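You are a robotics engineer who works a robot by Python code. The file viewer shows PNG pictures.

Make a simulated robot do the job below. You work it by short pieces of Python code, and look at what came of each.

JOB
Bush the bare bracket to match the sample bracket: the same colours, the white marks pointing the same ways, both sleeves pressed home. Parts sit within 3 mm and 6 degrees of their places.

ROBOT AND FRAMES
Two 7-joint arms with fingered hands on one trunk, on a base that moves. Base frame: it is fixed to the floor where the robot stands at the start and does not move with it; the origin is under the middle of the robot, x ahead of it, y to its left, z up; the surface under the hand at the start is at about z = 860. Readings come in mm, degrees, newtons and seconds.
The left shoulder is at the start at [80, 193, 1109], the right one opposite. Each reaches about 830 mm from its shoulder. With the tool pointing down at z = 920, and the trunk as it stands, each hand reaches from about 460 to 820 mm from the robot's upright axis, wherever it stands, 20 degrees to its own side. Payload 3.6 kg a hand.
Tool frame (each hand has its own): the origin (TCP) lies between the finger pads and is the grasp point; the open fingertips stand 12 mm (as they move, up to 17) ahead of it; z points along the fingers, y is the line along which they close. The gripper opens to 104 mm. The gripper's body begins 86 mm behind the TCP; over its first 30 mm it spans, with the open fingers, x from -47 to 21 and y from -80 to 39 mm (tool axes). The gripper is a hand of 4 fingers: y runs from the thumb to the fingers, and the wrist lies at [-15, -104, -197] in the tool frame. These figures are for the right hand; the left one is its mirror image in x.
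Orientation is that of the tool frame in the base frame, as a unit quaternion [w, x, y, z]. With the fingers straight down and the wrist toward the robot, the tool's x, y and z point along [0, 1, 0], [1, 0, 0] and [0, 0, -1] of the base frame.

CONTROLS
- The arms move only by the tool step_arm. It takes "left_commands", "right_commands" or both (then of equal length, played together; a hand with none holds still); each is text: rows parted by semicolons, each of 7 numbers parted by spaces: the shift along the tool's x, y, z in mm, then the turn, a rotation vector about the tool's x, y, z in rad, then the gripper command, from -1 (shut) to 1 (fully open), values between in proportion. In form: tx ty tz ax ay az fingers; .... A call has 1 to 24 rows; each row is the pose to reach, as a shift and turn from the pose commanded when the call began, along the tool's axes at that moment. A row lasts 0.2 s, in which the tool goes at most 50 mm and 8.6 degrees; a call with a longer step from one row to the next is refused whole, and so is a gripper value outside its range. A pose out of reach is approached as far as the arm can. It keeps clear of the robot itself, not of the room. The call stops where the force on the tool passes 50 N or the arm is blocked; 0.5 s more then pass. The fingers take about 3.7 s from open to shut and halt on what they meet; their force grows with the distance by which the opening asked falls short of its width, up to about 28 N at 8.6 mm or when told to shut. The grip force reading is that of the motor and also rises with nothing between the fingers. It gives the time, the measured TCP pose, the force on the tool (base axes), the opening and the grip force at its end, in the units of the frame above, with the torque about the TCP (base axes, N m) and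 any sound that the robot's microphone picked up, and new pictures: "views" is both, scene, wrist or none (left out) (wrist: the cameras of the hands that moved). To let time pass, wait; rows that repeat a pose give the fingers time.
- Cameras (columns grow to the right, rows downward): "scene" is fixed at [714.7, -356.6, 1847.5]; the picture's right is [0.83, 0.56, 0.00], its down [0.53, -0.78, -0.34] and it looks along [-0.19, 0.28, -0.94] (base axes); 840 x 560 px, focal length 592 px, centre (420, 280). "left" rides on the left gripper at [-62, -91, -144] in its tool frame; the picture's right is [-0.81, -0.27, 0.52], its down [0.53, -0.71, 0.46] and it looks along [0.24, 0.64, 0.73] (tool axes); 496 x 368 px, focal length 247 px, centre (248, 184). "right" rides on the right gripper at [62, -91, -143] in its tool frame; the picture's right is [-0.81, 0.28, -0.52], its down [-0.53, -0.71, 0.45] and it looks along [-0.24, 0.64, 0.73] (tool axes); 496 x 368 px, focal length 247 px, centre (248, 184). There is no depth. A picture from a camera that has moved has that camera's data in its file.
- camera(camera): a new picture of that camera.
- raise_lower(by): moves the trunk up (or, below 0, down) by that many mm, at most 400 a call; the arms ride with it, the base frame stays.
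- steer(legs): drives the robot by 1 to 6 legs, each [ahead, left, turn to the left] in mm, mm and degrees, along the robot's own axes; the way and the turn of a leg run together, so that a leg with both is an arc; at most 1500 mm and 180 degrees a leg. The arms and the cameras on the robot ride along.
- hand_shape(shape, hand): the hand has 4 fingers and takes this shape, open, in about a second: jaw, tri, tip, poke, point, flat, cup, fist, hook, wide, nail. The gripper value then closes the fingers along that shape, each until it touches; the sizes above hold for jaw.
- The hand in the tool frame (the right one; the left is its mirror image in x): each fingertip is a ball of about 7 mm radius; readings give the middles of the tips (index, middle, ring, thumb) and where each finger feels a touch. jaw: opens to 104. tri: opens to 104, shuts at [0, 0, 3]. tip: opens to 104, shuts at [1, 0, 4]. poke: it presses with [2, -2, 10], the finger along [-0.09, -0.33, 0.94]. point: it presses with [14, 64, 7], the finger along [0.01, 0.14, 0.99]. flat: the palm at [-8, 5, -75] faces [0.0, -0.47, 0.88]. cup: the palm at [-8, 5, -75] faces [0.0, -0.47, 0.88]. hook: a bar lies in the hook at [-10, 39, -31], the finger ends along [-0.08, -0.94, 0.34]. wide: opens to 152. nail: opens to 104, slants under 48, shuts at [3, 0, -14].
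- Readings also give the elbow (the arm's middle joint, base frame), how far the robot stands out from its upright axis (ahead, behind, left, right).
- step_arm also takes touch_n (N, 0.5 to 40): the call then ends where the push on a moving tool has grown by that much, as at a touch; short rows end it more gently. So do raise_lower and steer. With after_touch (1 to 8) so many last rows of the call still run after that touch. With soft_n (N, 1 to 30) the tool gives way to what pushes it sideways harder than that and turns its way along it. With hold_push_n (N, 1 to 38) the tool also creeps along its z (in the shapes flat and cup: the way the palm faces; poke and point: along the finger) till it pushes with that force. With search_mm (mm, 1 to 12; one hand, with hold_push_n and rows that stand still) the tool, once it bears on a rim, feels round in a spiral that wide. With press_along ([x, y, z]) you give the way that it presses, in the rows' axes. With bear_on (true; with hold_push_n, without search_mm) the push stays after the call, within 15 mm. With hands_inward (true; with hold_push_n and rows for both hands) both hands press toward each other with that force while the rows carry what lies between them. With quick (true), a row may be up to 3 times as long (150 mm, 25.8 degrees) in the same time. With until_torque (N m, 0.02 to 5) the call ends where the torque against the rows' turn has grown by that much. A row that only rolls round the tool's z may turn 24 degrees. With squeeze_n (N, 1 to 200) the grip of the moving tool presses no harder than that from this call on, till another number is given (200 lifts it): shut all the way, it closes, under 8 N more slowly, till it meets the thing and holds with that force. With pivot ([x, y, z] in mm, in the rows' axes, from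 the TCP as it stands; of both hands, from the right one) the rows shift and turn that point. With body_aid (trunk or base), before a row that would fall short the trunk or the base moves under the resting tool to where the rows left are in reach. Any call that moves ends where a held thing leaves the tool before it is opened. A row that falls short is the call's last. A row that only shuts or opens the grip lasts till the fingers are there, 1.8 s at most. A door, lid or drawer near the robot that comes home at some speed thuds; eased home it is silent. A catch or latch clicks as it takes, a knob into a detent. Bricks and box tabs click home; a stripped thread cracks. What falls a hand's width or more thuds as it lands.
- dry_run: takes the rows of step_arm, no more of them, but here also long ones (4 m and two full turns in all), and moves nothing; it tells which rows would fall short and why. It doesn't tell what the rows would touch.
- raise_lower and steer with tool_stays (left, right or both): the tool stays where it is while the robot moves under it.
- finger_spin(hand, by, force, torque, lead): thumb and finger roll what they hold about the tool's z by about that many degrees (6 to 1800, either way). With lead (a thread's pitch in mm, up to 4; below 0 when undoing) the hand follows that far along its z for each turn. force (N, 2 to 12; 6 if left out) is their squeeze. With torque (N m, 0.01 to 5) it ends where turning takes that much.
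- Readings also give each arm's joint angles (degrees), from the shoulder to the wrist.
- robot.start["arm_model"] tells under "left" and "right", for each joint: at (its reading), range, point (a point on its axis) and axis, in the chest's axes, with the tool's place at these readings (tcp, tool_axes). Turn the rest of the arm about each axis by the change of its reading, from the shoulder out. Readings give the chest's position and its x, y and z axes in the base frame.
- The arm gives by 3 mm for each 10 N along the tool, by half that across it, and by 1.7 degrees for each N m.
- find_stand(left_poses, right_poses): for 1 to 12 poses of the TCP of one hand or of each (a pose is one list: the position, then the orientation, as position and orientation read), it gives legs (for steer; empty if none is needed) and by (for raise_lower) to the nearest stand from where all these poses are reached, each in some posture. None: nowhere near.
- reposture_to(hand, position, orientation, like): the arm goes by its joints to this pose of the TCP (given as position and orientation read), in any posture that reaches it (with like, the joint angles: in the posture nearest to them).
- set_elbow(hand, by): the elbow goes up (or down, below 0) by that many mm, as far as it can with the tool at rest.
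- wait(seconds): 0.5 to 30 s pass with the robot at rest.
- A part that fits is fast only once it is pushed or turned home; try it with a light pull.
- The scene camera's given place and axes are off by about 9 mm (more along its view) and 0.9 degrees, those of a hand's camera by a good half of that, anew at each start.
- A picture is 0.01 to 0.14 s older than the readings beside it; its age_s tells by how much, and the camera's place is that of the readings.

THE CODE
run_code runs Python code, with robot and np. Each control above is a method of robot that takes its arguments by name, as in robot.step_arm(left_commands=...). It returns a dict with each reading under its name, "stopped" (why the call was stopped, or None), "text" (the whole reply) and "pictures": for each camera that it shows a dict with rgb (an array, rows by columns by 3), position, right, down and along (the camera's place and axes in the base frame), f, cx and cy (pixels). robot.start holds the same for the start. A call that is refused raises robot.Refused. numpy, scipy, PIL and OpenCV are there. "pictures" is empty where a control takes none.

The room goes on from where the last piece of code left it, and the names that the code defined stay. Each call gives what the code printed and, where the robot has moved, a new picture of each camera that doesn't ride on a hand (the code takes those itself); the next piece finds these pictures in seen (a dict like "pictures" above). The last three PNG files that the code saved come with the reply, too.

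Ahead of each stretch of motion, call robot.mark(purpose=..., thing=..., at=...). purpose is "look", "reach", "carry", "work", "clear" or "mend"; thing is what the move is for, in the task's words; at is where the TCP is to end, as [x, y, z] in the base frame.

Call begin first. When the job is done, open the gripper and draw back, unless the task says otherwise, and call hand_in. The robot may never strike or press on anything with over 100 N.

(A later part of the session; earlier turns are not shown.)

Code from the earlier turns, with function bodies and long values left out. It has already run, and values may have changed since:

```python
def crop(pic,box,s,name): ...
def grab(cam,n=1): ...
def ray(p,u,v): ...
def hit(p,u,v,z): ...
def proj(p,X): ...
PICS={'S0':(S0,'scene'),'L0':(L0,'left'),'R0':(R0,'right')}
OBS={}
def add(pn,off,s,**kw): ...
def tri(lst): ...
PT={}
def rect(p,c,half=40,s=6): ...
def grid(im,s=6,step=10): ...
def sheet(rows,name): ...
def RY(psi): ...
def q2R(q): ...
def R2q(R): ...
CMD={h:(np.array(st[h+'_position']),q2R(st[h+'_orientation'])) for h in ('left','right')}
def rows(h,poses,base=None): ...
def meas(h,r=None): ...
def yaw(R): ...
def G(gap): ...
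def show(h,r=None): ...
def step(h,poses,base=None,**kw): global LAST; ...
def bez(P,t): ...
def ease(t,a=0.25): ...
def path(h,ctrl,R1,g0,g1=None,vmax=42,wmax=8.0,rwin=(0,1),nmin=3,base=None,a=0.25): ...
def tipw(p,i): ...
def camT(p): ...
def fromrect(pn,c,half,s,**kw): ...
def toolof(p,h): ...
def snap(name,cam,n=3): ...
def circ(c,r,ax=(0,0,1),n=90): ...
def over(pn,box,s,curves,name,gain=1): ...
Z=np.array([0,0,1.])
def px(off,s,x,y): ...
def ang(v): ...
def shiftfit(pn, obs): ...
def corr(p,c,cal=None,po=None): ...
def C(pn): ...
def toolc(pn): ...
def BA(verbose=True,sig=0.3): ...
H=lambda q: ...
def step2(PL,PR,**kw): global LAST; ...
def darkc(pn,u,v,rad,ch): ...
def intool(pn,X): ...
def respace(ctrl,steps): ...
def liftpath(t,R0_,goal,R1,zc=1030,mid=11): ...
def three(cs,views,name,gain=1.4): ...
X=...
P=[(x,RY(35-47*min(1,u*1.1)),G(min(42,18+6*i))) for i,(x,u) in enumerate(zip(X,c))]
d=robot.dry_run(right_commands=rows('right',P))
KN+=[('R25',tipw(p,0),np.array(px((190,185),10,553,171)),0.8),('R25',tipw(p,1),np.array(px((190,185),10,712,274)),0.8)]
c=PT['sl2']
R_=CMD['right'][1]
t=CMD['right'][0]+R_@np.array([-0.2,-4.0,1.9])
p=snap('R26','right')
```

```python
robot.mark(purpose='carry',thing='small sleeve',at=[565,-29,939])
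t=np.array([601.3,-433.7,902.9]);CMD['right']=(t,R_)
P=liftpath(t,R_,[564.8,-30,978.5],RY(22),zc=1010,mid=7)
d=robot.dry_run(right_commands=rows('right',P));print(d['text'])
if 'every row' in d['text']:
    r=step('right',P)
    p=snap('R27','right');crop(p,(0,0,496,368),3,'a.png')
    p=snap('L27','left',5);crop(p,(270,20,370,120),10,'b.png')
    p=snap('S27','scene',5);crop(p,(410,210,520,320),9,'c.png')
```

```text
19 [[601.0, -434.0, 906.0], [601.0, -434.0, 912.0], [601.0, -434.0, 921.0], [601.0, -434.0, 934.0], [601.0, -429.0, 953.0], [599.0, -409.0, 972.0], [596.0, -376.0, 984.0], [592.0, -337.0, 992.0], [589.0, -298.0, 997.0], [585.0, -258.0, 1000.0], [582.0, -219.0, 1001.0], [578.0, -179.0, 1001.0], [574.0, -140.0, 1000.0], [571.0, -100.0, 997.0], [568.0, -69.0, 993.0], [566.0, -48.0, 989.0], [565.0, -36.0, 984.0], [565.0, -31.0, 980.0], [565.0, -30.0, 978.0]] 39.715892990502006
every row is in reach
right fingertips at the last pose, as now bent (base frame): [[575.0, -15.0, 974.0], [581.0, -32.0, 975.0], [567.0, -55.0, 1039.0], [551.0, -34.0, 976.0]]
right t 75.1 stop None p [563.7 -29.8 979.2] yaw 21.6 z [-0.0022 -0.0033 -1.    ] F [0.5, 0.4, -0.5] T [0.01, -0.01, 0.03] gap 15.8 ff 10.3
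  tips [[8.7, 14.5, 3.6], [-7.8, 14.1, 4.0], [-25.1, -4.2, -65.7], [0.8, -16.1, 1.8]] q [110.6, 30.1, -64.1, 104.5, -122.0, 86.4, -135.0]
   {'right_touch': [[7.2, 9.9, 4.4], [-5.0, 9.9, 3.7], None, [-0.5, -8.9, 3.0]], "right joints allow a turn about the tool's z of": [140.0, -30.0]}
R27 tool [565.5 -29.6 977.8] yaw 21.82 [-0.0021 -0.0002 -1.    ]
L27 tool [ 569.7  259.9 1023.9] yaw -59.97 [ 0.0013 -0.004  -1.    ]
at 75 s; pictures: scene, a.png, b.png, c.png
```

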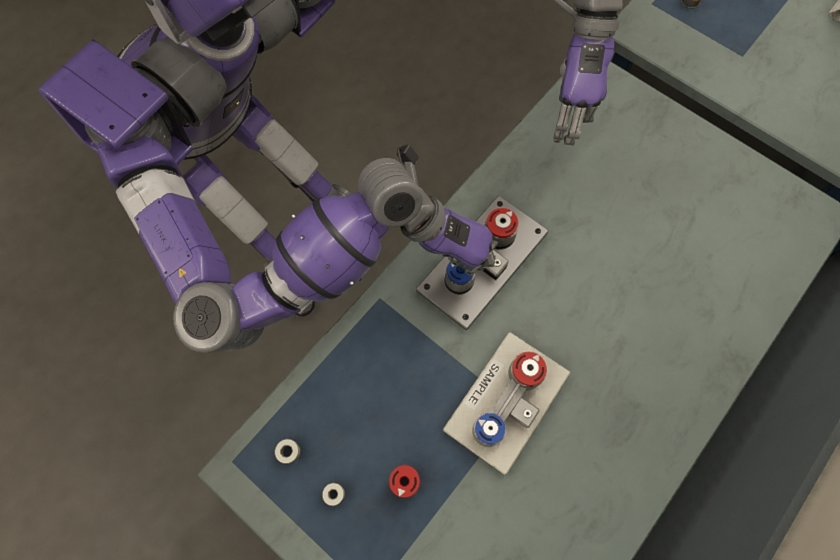

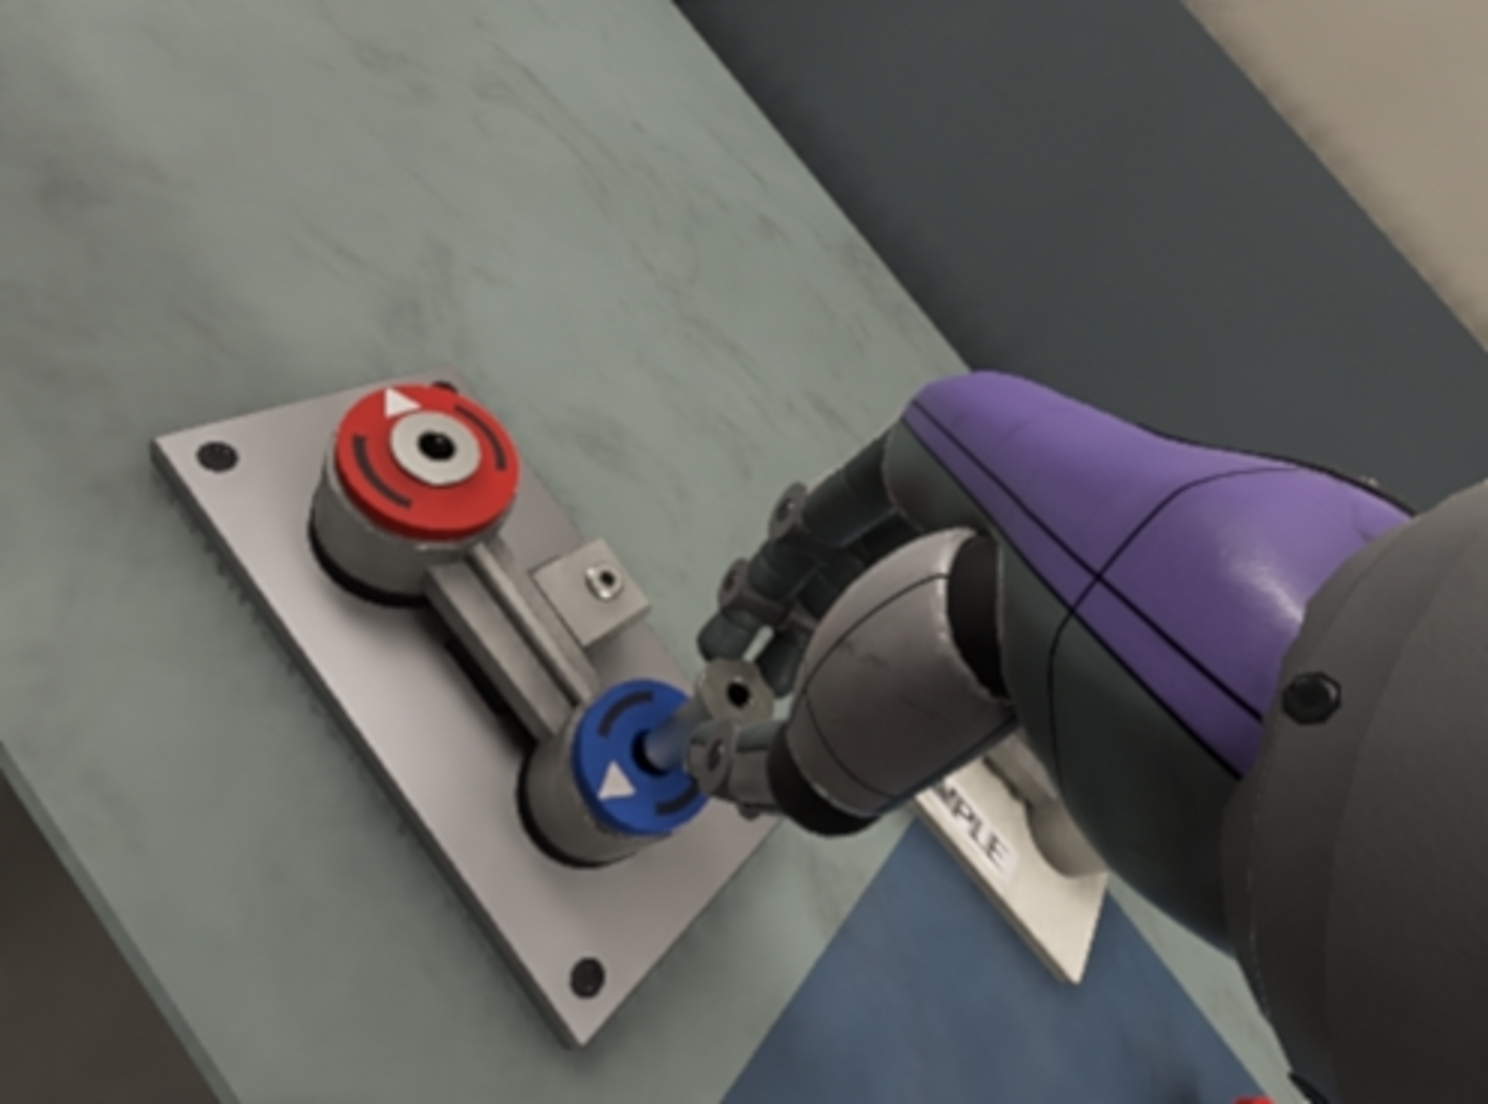

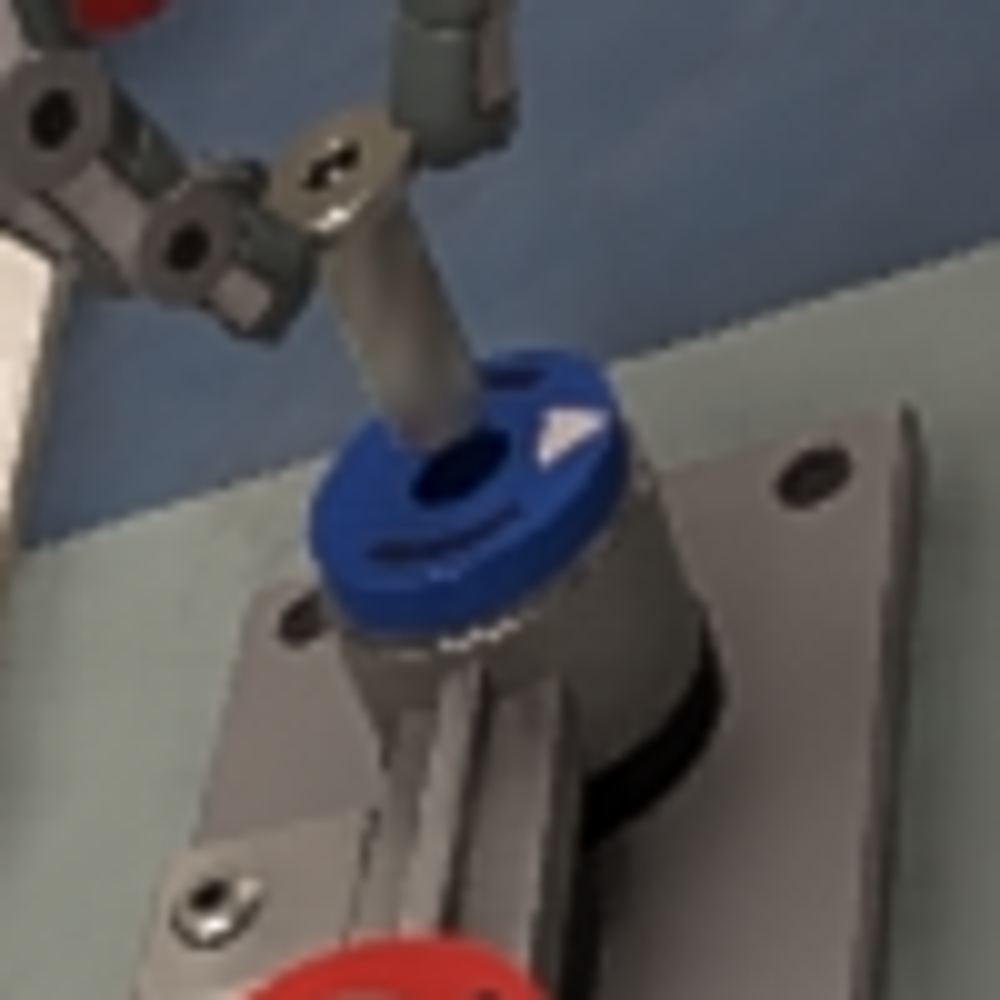

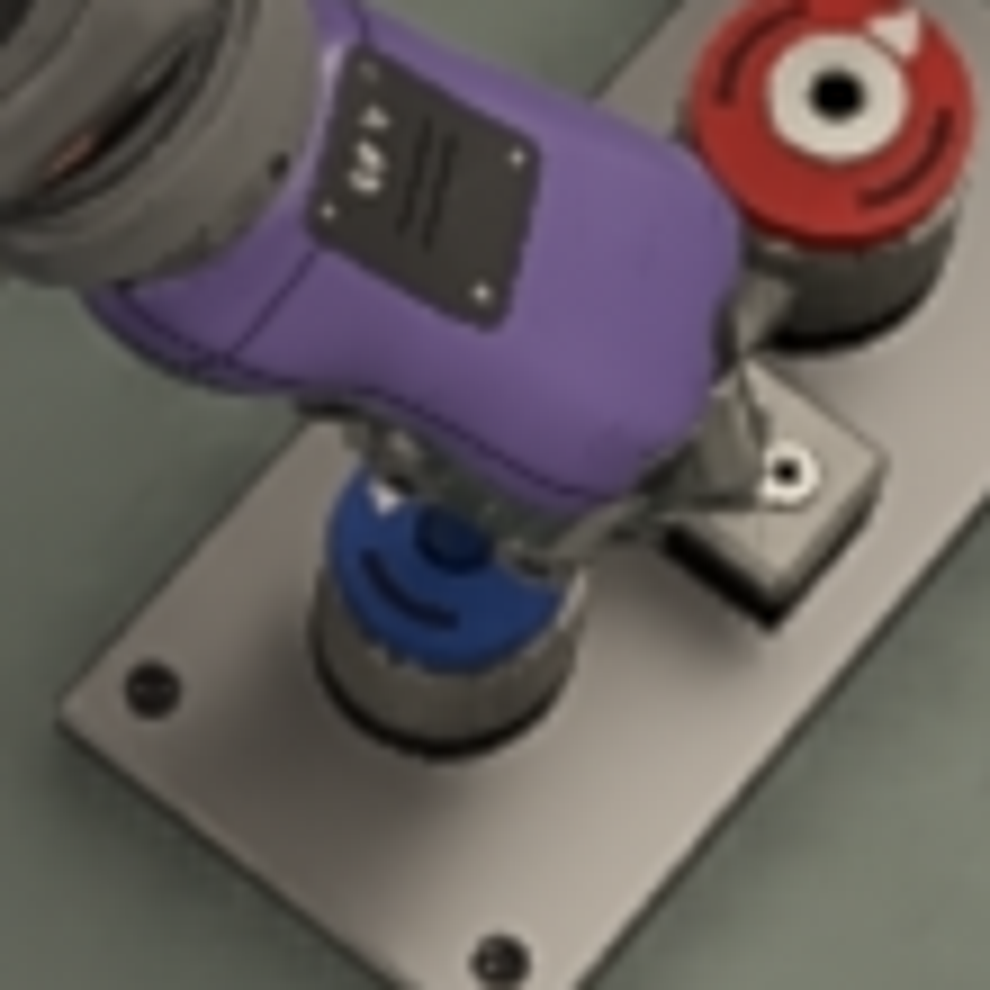

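```python
add('R27',(0,0),3,sNL=(217,456),sNR=(588,977),bolt=(607,578),T2=(737,692),RS=(436,445))
add('L27',(270,20),10,sNR=(814,477),Bb=(461,467),T2=(332,166),bolt=(209,896))
add('L27',(205,25),7,RS=(686,719))
add('S27',(410,210),9,RS=(837,94))
OBS.pop(('R17','cNL'))
BA(('T2','Bb','RS','Rb'))
print(toolc('R27')[0],intool('R27',PT['T2']))
c=PT['T2'];b=PT['Bb']
cs=[circ(c,11,n=40),circ(c-42*Z,6.5,n=30),circ(b,7.5,n=30)]
three(cs,[('R27',b+8*Z,20),('L27',b+8*Z,12),('S27',b,10)],'a.png',2.2)
three([],[('R27',b+8*Z,20),('L27',b+8*Z,12),('S27',b,10)],'b.png',2.2)
```

```text
scene [ 2.79  0.35  0.68  0.15 -0.52 -0.7 ] [3.06 2.95 1.43 0.17 0.17 0.09]
left [ 0.48 -3.04 12.04  0.27  0.27 -0.38] [0.49 0.45 0.8  0.1  0.11 0.09]
right [ 0.69 -3.45 -8.39  0.46  0.34  0.23] [0.58 0.58 0.95 0.14 0.13 0.1 ]
L0 [ 0.29  0.34  0.78 -0.03  0.01  0.09]
L1 [ 0.13  0.5  -0.61 -0.13 -0.04 -0.15]
L10 [-0.52  0.98  0.93  0.02  0.03  0.01]
L14 [-0.34 -0.14 -0.18 -0.02 -0.02 -0.01]
L17 [-0.41  0.38 -0.24 -0.01 -0.05 -0.04]
L2 [ 0.49  0.55 -0.12 -0.03  0.01 -0.02]
L27 [ 0.15 -0.17 -0.07  0.03  0.04  0.  ]
L4 [ 0.56 -1.02 -0.22  0.11  0.07  0.05]
R0 [ 0.25 -0.34 -0.1   0.1  -0.01 -0.15]
R14 [-0.55  0.26 -0.23 -0.05 -0.01  0.1 ]
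R15 [ 0.07 -0.32  0.06  0.02  0.   -0.  ]
R17 [ 0.98 -0.09  0.41  0.01  0.1  -0.01]
R25 [ 0.96  0.11  0.28 -0.01  0.06  0.05]
R27 [-0.2  -0.04 -0.5  -0.01 -0.03  0.01]
Bb [565.2 -28.8 927.1] [0.6 0.6 0.8]
RS [574.8  86.  930.8] [0.5 0.4 0.8]
Rb [574.3  85.2 927.3] [0.5 0.5 0.9]
T2 [566.1 -27.4 977.5] [0.6 0.5 0.9]
rms 0.20032730703936785 [(('L1', 'sFL'), array([0.2, 0.8])), (('R14', 'cNR'), array([ 0.2, -0.6])), (('R14', 'cFR'), array([0. , 0.7])), (('L14', 'cFL'), array([-0. ,  0.8]))]
known [array([-0.1, -1.1]), array([0.7, 0.1]), array([-0.3, -0.2]), array([-0.5, -0.2]), array([-2.1,  0.7]), array([0.1, 1.1]), array([-0.7, -0.7]), array([0.2, 0.2]), array([ 1.1, -0.2]), array([-0.2, -0.7])]
[565.01007028 -29.41059263 978.05597316] [1.46976078 1.75310631 0.56691698]
at 75 s; pictures: a.png, b.png
```

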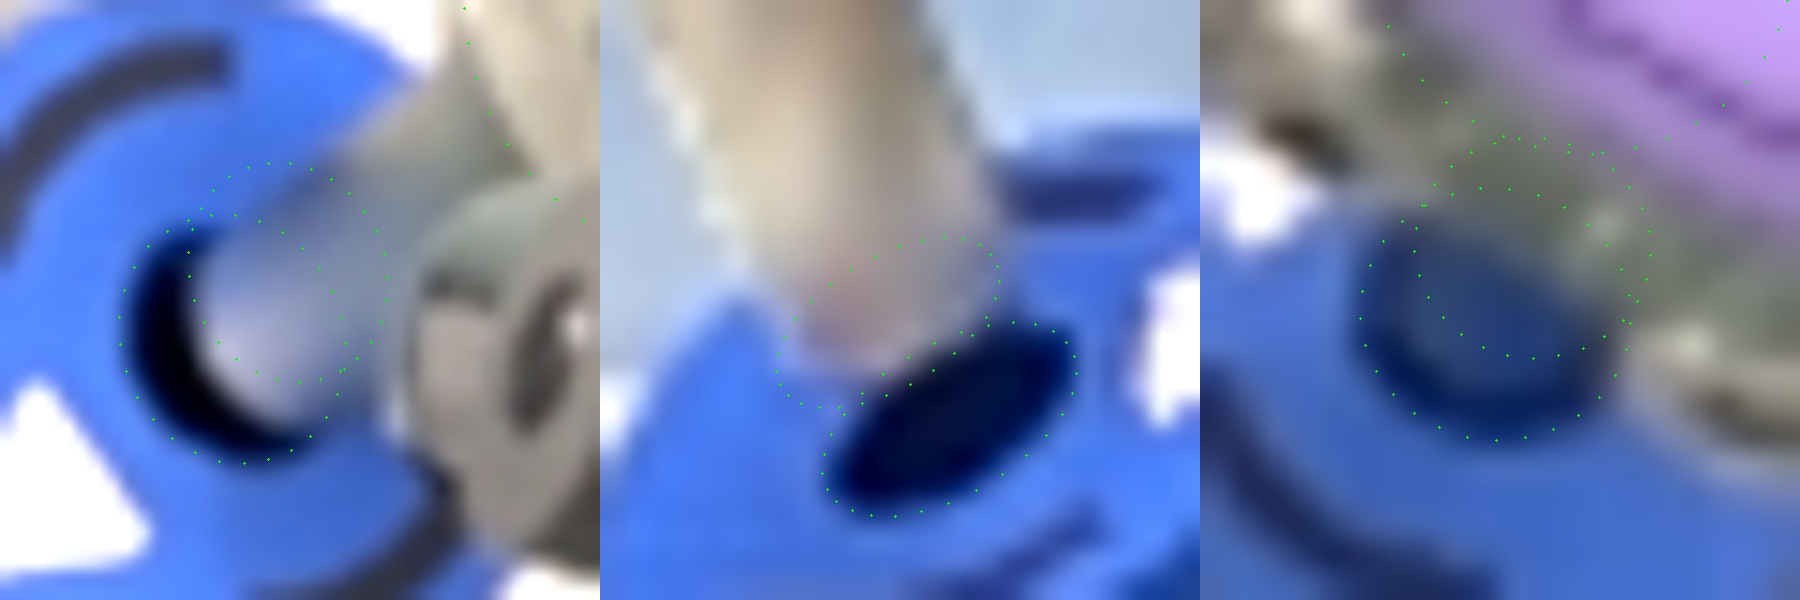

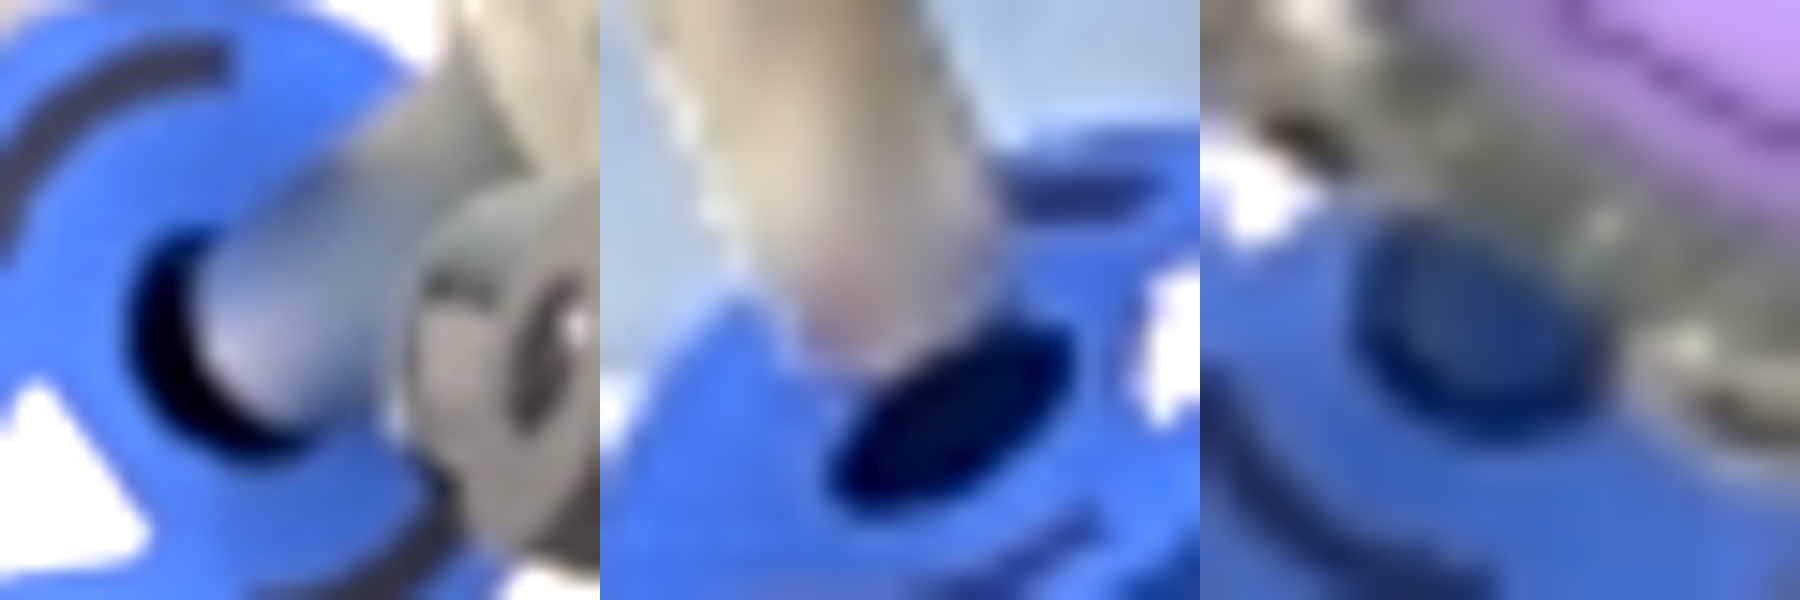

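```python
m=c-42*Z
tip=tri([(C('R27'),proj(C('R27'),m)+[0,2.7]),(C('L27'),proj(C('L27'),m)+[.5,-.4]),(C('S27'),proj(C('S27'),m)+[-.7,.75])])
off=b-tip;print(tip,b,off)
if np.linalg.norm(off[:2])<4:
    t=CMD['right'][0]+[off[0]+0.1,off[1]+0.3,0];R_=CMD['right'][1]
    P=[(np.array([t[0],t[1],z]),R_,-1) for z in (976.5,974,971,968,965,961,956,951,946,942,940)]
    r=step('right',P,touch_n=4.5)
    if r['stopped']: CMD['right']=(np.array([t[0],t[1],r['right_position'][2]]),R_)
    p=snap('R28','right');over('R28',(160,180,300,320),7,[],'a.png',1.6)
    p=snap('L28','left');over('L28',(270,20,370,120),10,[],'b.png',1.6)
```

```text
[565.50681033 -29.04894299 934.46868699] [565.21909099 -28.82667862 927.0802458 ] [-0.28771933  0.22226438 -7.38844119]
right t 77.6 stop None p [564.4 -29.3 940.9] yaw 21.8 z [-0.0006 -0.0044 -1.    ] F [-0.2, -0.5, 2.3] T [-0.01, 0.05, 0.0] gap 14.0 ff 10.1
  tips [[7.6, 14.4, 3.3], [-8.9, 14.4, 3.9], [-25.1, -4.2, -65.7], [-0.4, -15.2, 2.7]] q [106.7, 31.0, -66.5, 105.5, -125.9, 82.7, -134.1]
   {'right_touch': [[5.8, 10.1, 3.5], [-6.0, 9.1, 4.2], None, [-0.2, -11.9, 4.7]], "right joints allow a turn about the tool's z of": [150.0, -30.0]}
R28 tool [563.5 -27.8 939.2] yaw 21.86 [-0.0013  0.0002 -1.    ]
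L28 tool [ 569.5  259.8 1024.1] yaw -59.97 [ 0.0016 -0.0039 -1.    ]
at 78 s; pictures: scene, a.png, b.png
```

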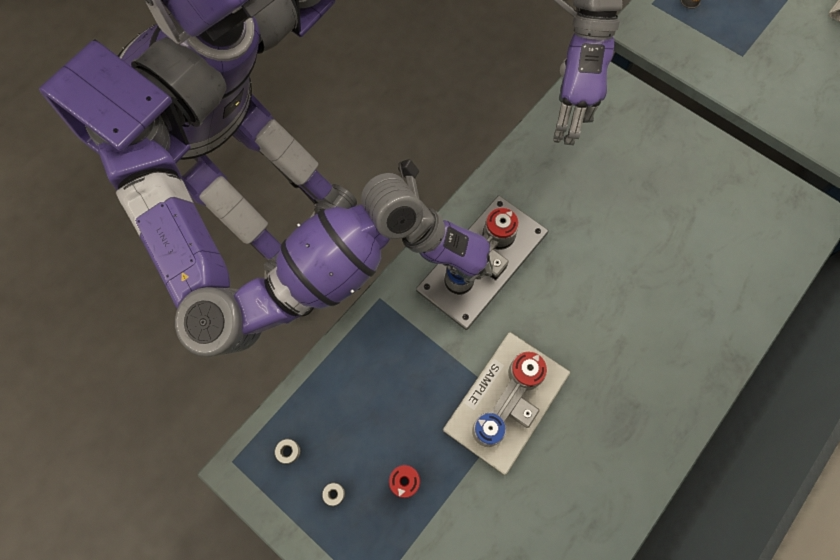

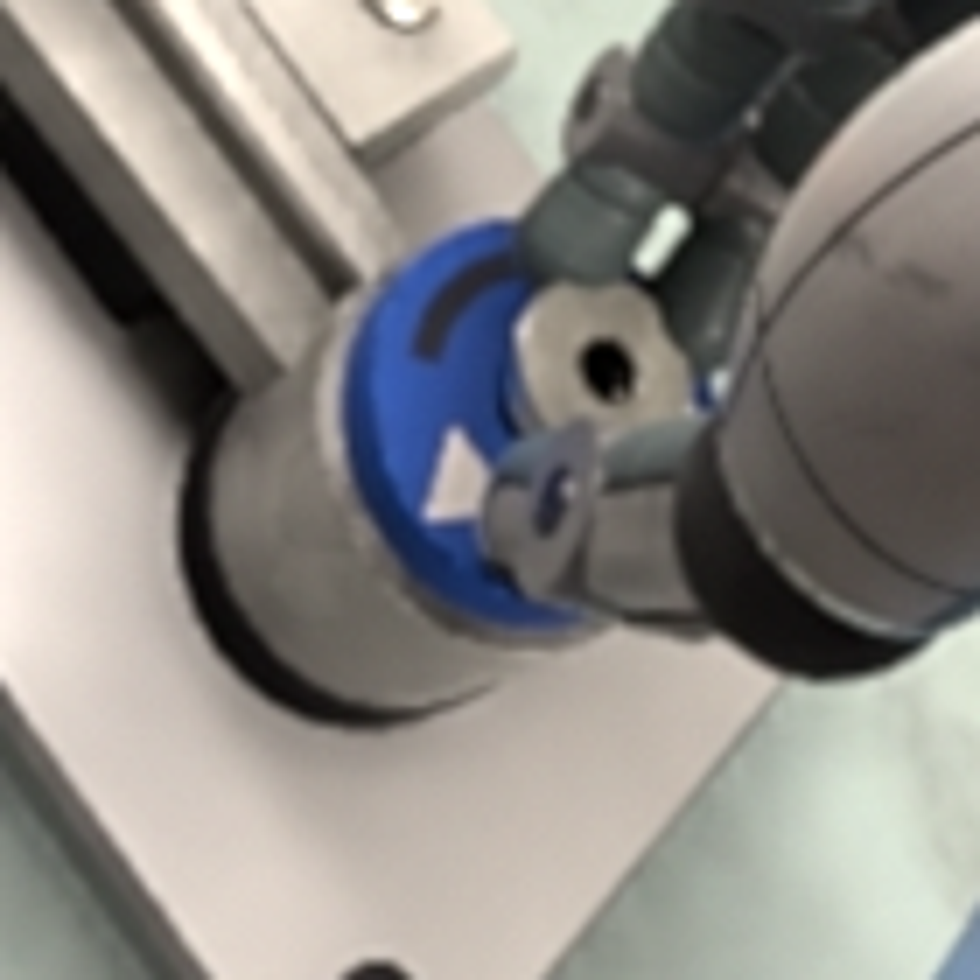

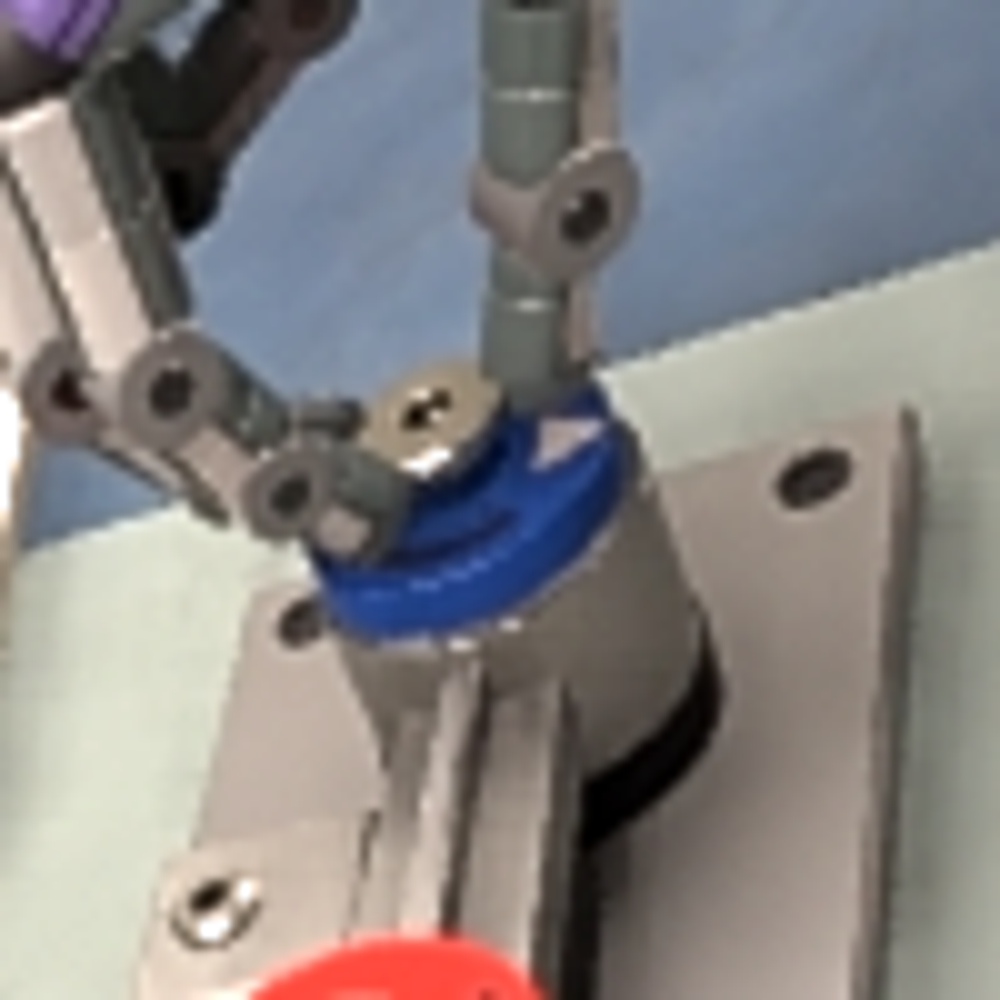

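```python
robot.mark(purpose='work',thing='small blue bush',at=[564.5,-29,938])
t=CMD['right'][0].copy()
r=step('right',[(t-[0,0,dz],R_,-1) for dz in (1.5,3,4.5,5.5)])
p=snap('R29','right');over('R29',(160,180,300,320),7,[],'a.png',1.6)
p=snap('L29','left');sheet([[over(pn,(290,40,345,95),11,[],None,1.6) for pn in ('L27','L28','L29')]],'b.png')
```

```text
right t 78.7 stop None p [564.4 -29.4 940.5] yaw 21.8 z [-0.0011 -0.0017 -1.    ] F [-0.9, -0.8, 8.7] T [-0.04, 0.19, 0.0] gap 14.0 ff 9.8
  tips [[7.6, 14.4, 3.3], [-8.9, 14.4, 3.9], [-25.1, -4.2, -65.7], [-0.4, -15.2, 2.7]] q [106.5, 31.0, -66.5, 105.4, -125.9, 82.6, -134.1]
   {'right_touch': [[5.6, 10.5, 4.0], [-6.2, 10.4, 4.0], None, [0.8, -14.2, 7.7]], "right joints allow a turn about the tool's z of": [150.0, -30.0], 'heard': 'snap'}
R29 tool [563.6 -28.7 939.3] yaw 21.83 [-0.0022  0.0016 -1.    ]
L29 tool [ 569.1  259.1 1024.4] yaw -60.01 [ 0.003  -0.0054 -1.    ]
at 79 s; pictures: scene, a.png, b.png
```

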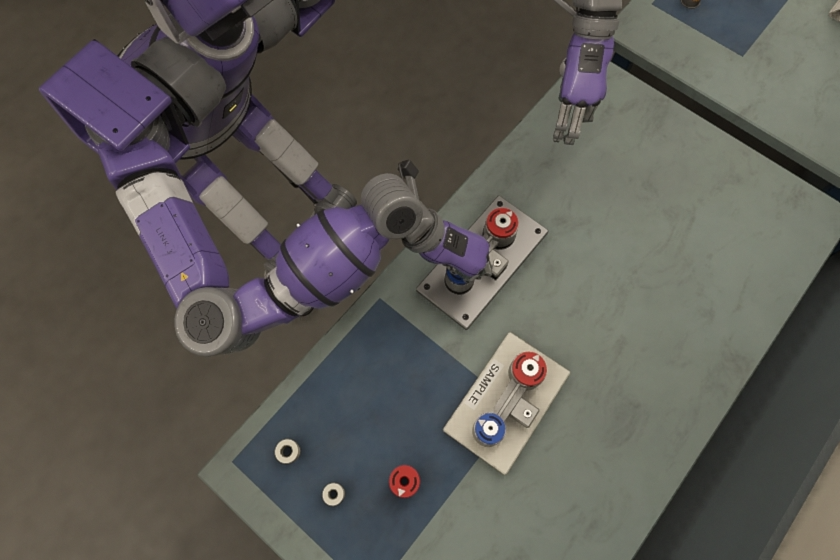

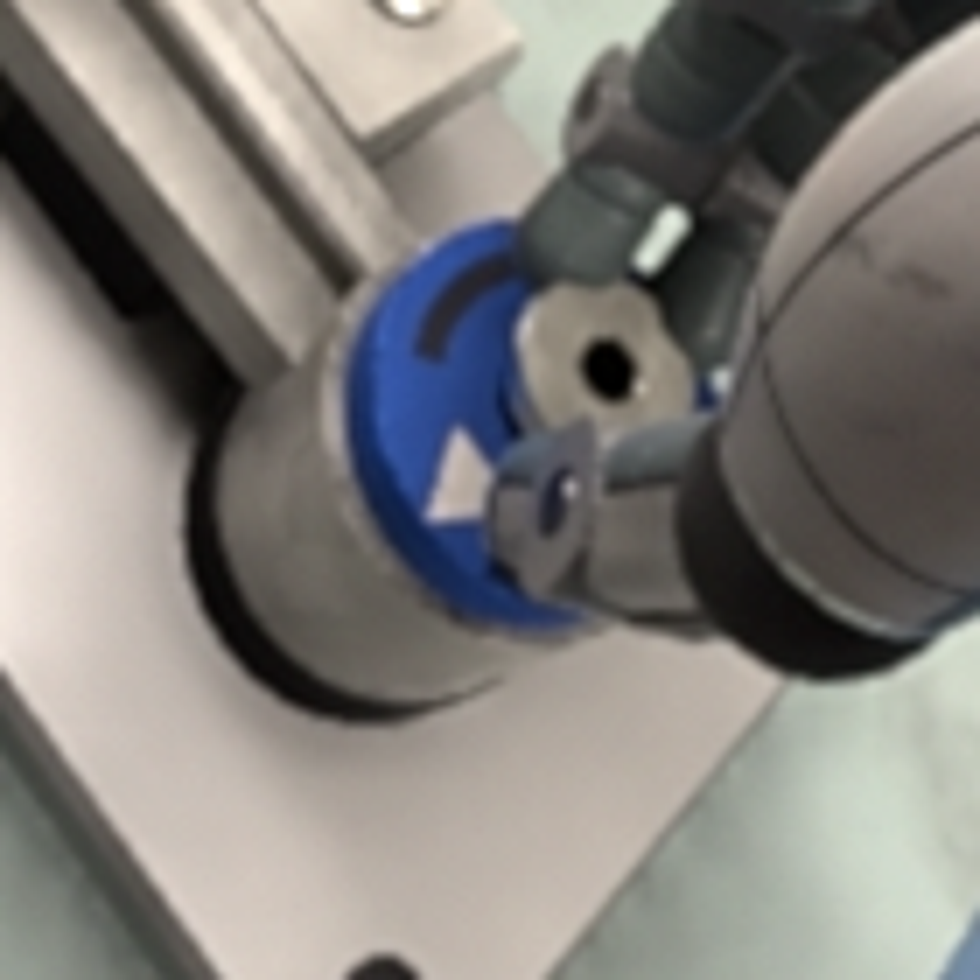

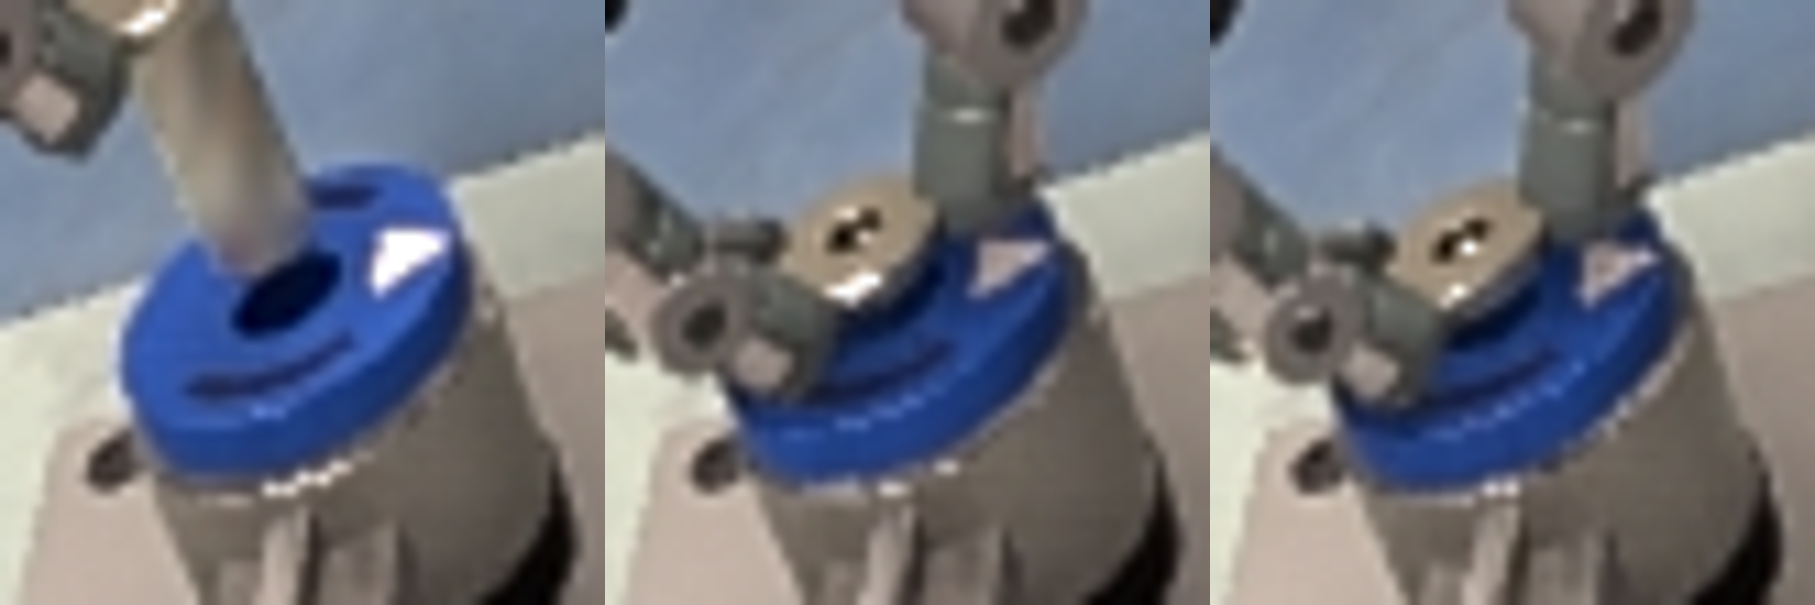

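```python
robot.mark(purpose='reach',thing='top of the small sleeve',at=[565.5,-29,952])
P=[(t+[0,0,-1],R_,G(14)),(t+[0,0,1],R_,G(22)),(t+[0,0,1.5],R_,G(29)),(t+[0,0,1.8],R_,G(29)),(t+[0,0,3],R_,G(29)),(t+[0,0,8],R_,G(29)),(t+[1,0.2,12],R_,G(26)),(t+[1.5,.3,13],R_,G(16)),(t+[1.5,.3,13],R_,-1)]
r=step('right',P)
p=snap('R30','right');over('R30',(160,180,300,320),7,[],'a.png',1.6)
p=snap('L30','left');over('L30',(270,20,370,120),10,[],'b.png',1.6)
```

```text
right t 82.4 stop None p [564.8 -28.7 951.7] yaw 21.8 z [-0.0022 -0.0033 -1.    ] F [-0.6, 0.1, -0.8] T [0.01, 0.0, -0.02] gap 0.2 ff 3.3
  tips [[7.7, 2.8, 3.9], [-9.2, 3.0, 3.6], [-25.2, -7.0, -58.0], [-0.5, -3.5, 3.2]] q [108.0, 30.7, -65.9, 105.2, -124.6, 83.8, -134.4]
   {"right joints allow a turn about the tool's z of": [140.0, -30.0]}
R30 tool [565.5 -27.4 951.9] yaw 21.88 [-0.0006  0.     -1.    ]
L30 tool [ 570.2  258.7 1025.3] yaw -60.06 [ 0.0015 -0.0042 -1.    ]
at 85 s; pictures: scene, a.png, b.png
```

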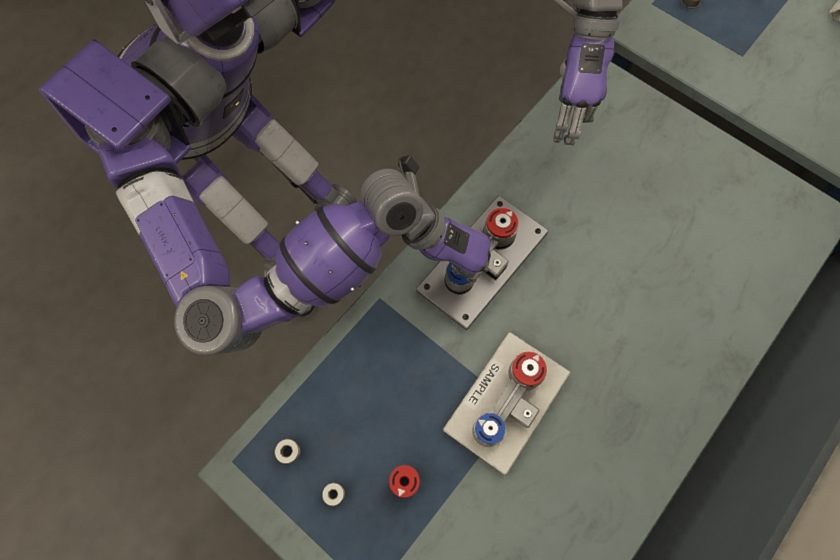

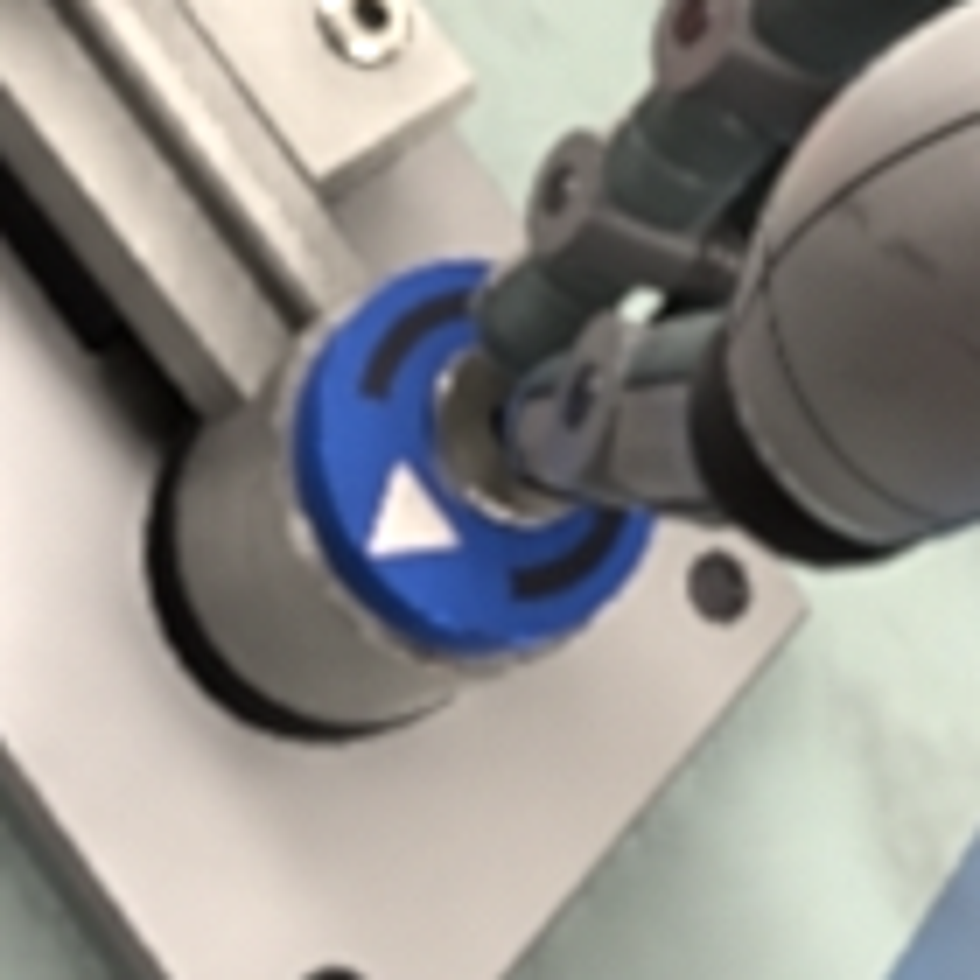

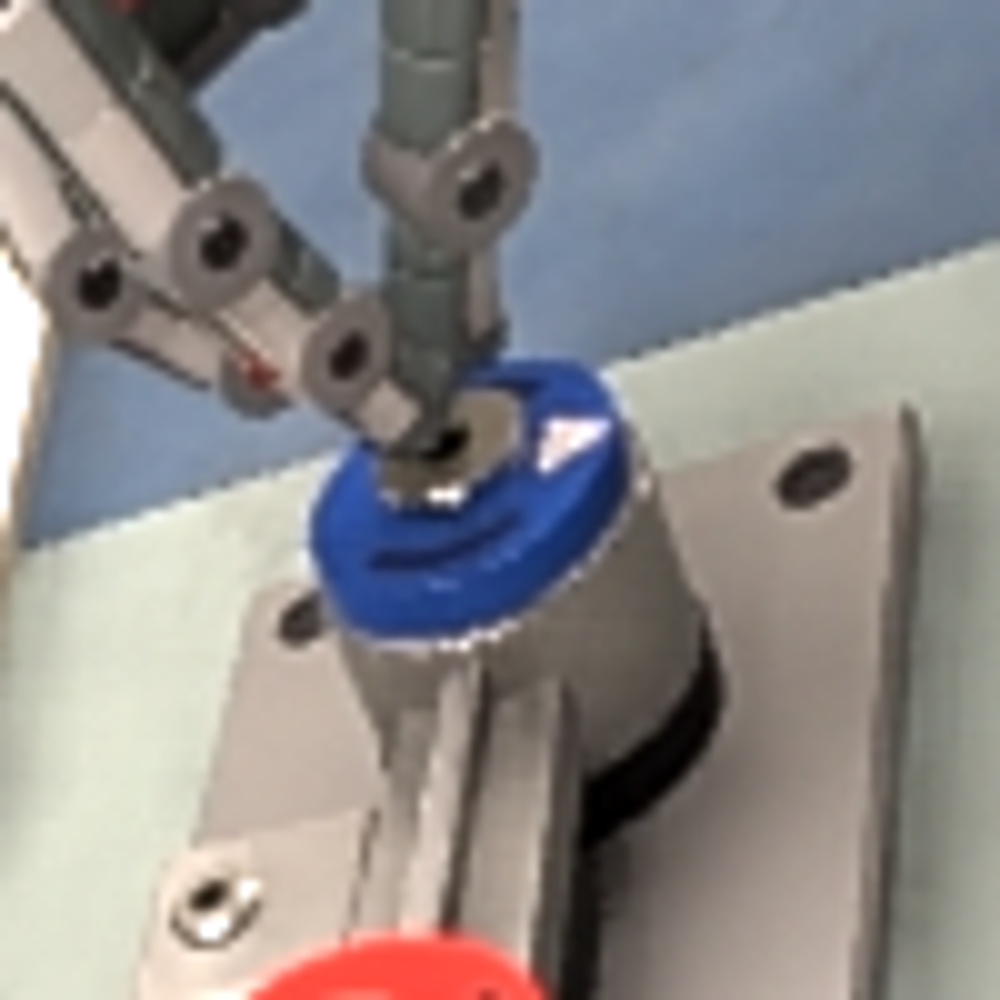

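```python
robot.mark(purpose='work',thing='small sleeve',at=[565.5,-28.5,942])
t=CMD['right'][0].copy()
r=step('right',[(t,R_,-1)]*10,hold_push_n=25)
p=snap('R31','right');over('R31',(160,180,300,320),7,[],'a.png',1.6)
p=snap('L31','left');over('L31',(270,20,370,120),10,[],'b.png',1.6)
```

```text
right t 87.8 stop None p [564.5 -28.1 942.8] yaw 22.0 z [ 0.005   0.0039 -1.    ] F [-6.1, -3.1, 23.3] T [-0.1, 0.26, 0.02] gap 0.2 ff 10.2
  tips [[9.0, 2.1, 4.1], [-9.2, 3.0, 3.6], [-25.2, -4.2, -65.9], [-1.0, -3.2, 2.9]] q [106.7, 31.1, -66.4, 105.4, -125.8, 82.2, -134.3]
   {'left_mean force': [0.02, 0.1, 0.04], 'right_mean force': [-4.18, -2.49, 18.33], 'right_touch': [None, None, None, [1.3, -5.9, 9.2]], "right joints allow a turn about the tool's z of": [150.0, -30.0], 'heard': 'snap'}
R31 tool [563.8 -27.7 943.2] yaw 22.02 [ 0.0058  0.008  -1.    ]
L31 tool [ 566.5  258.4 1026.7] yaw -59.97 [ 0.0052 -0.0031 -1.    ]
at 88 s; pictures: scene, a.png, b.png
```

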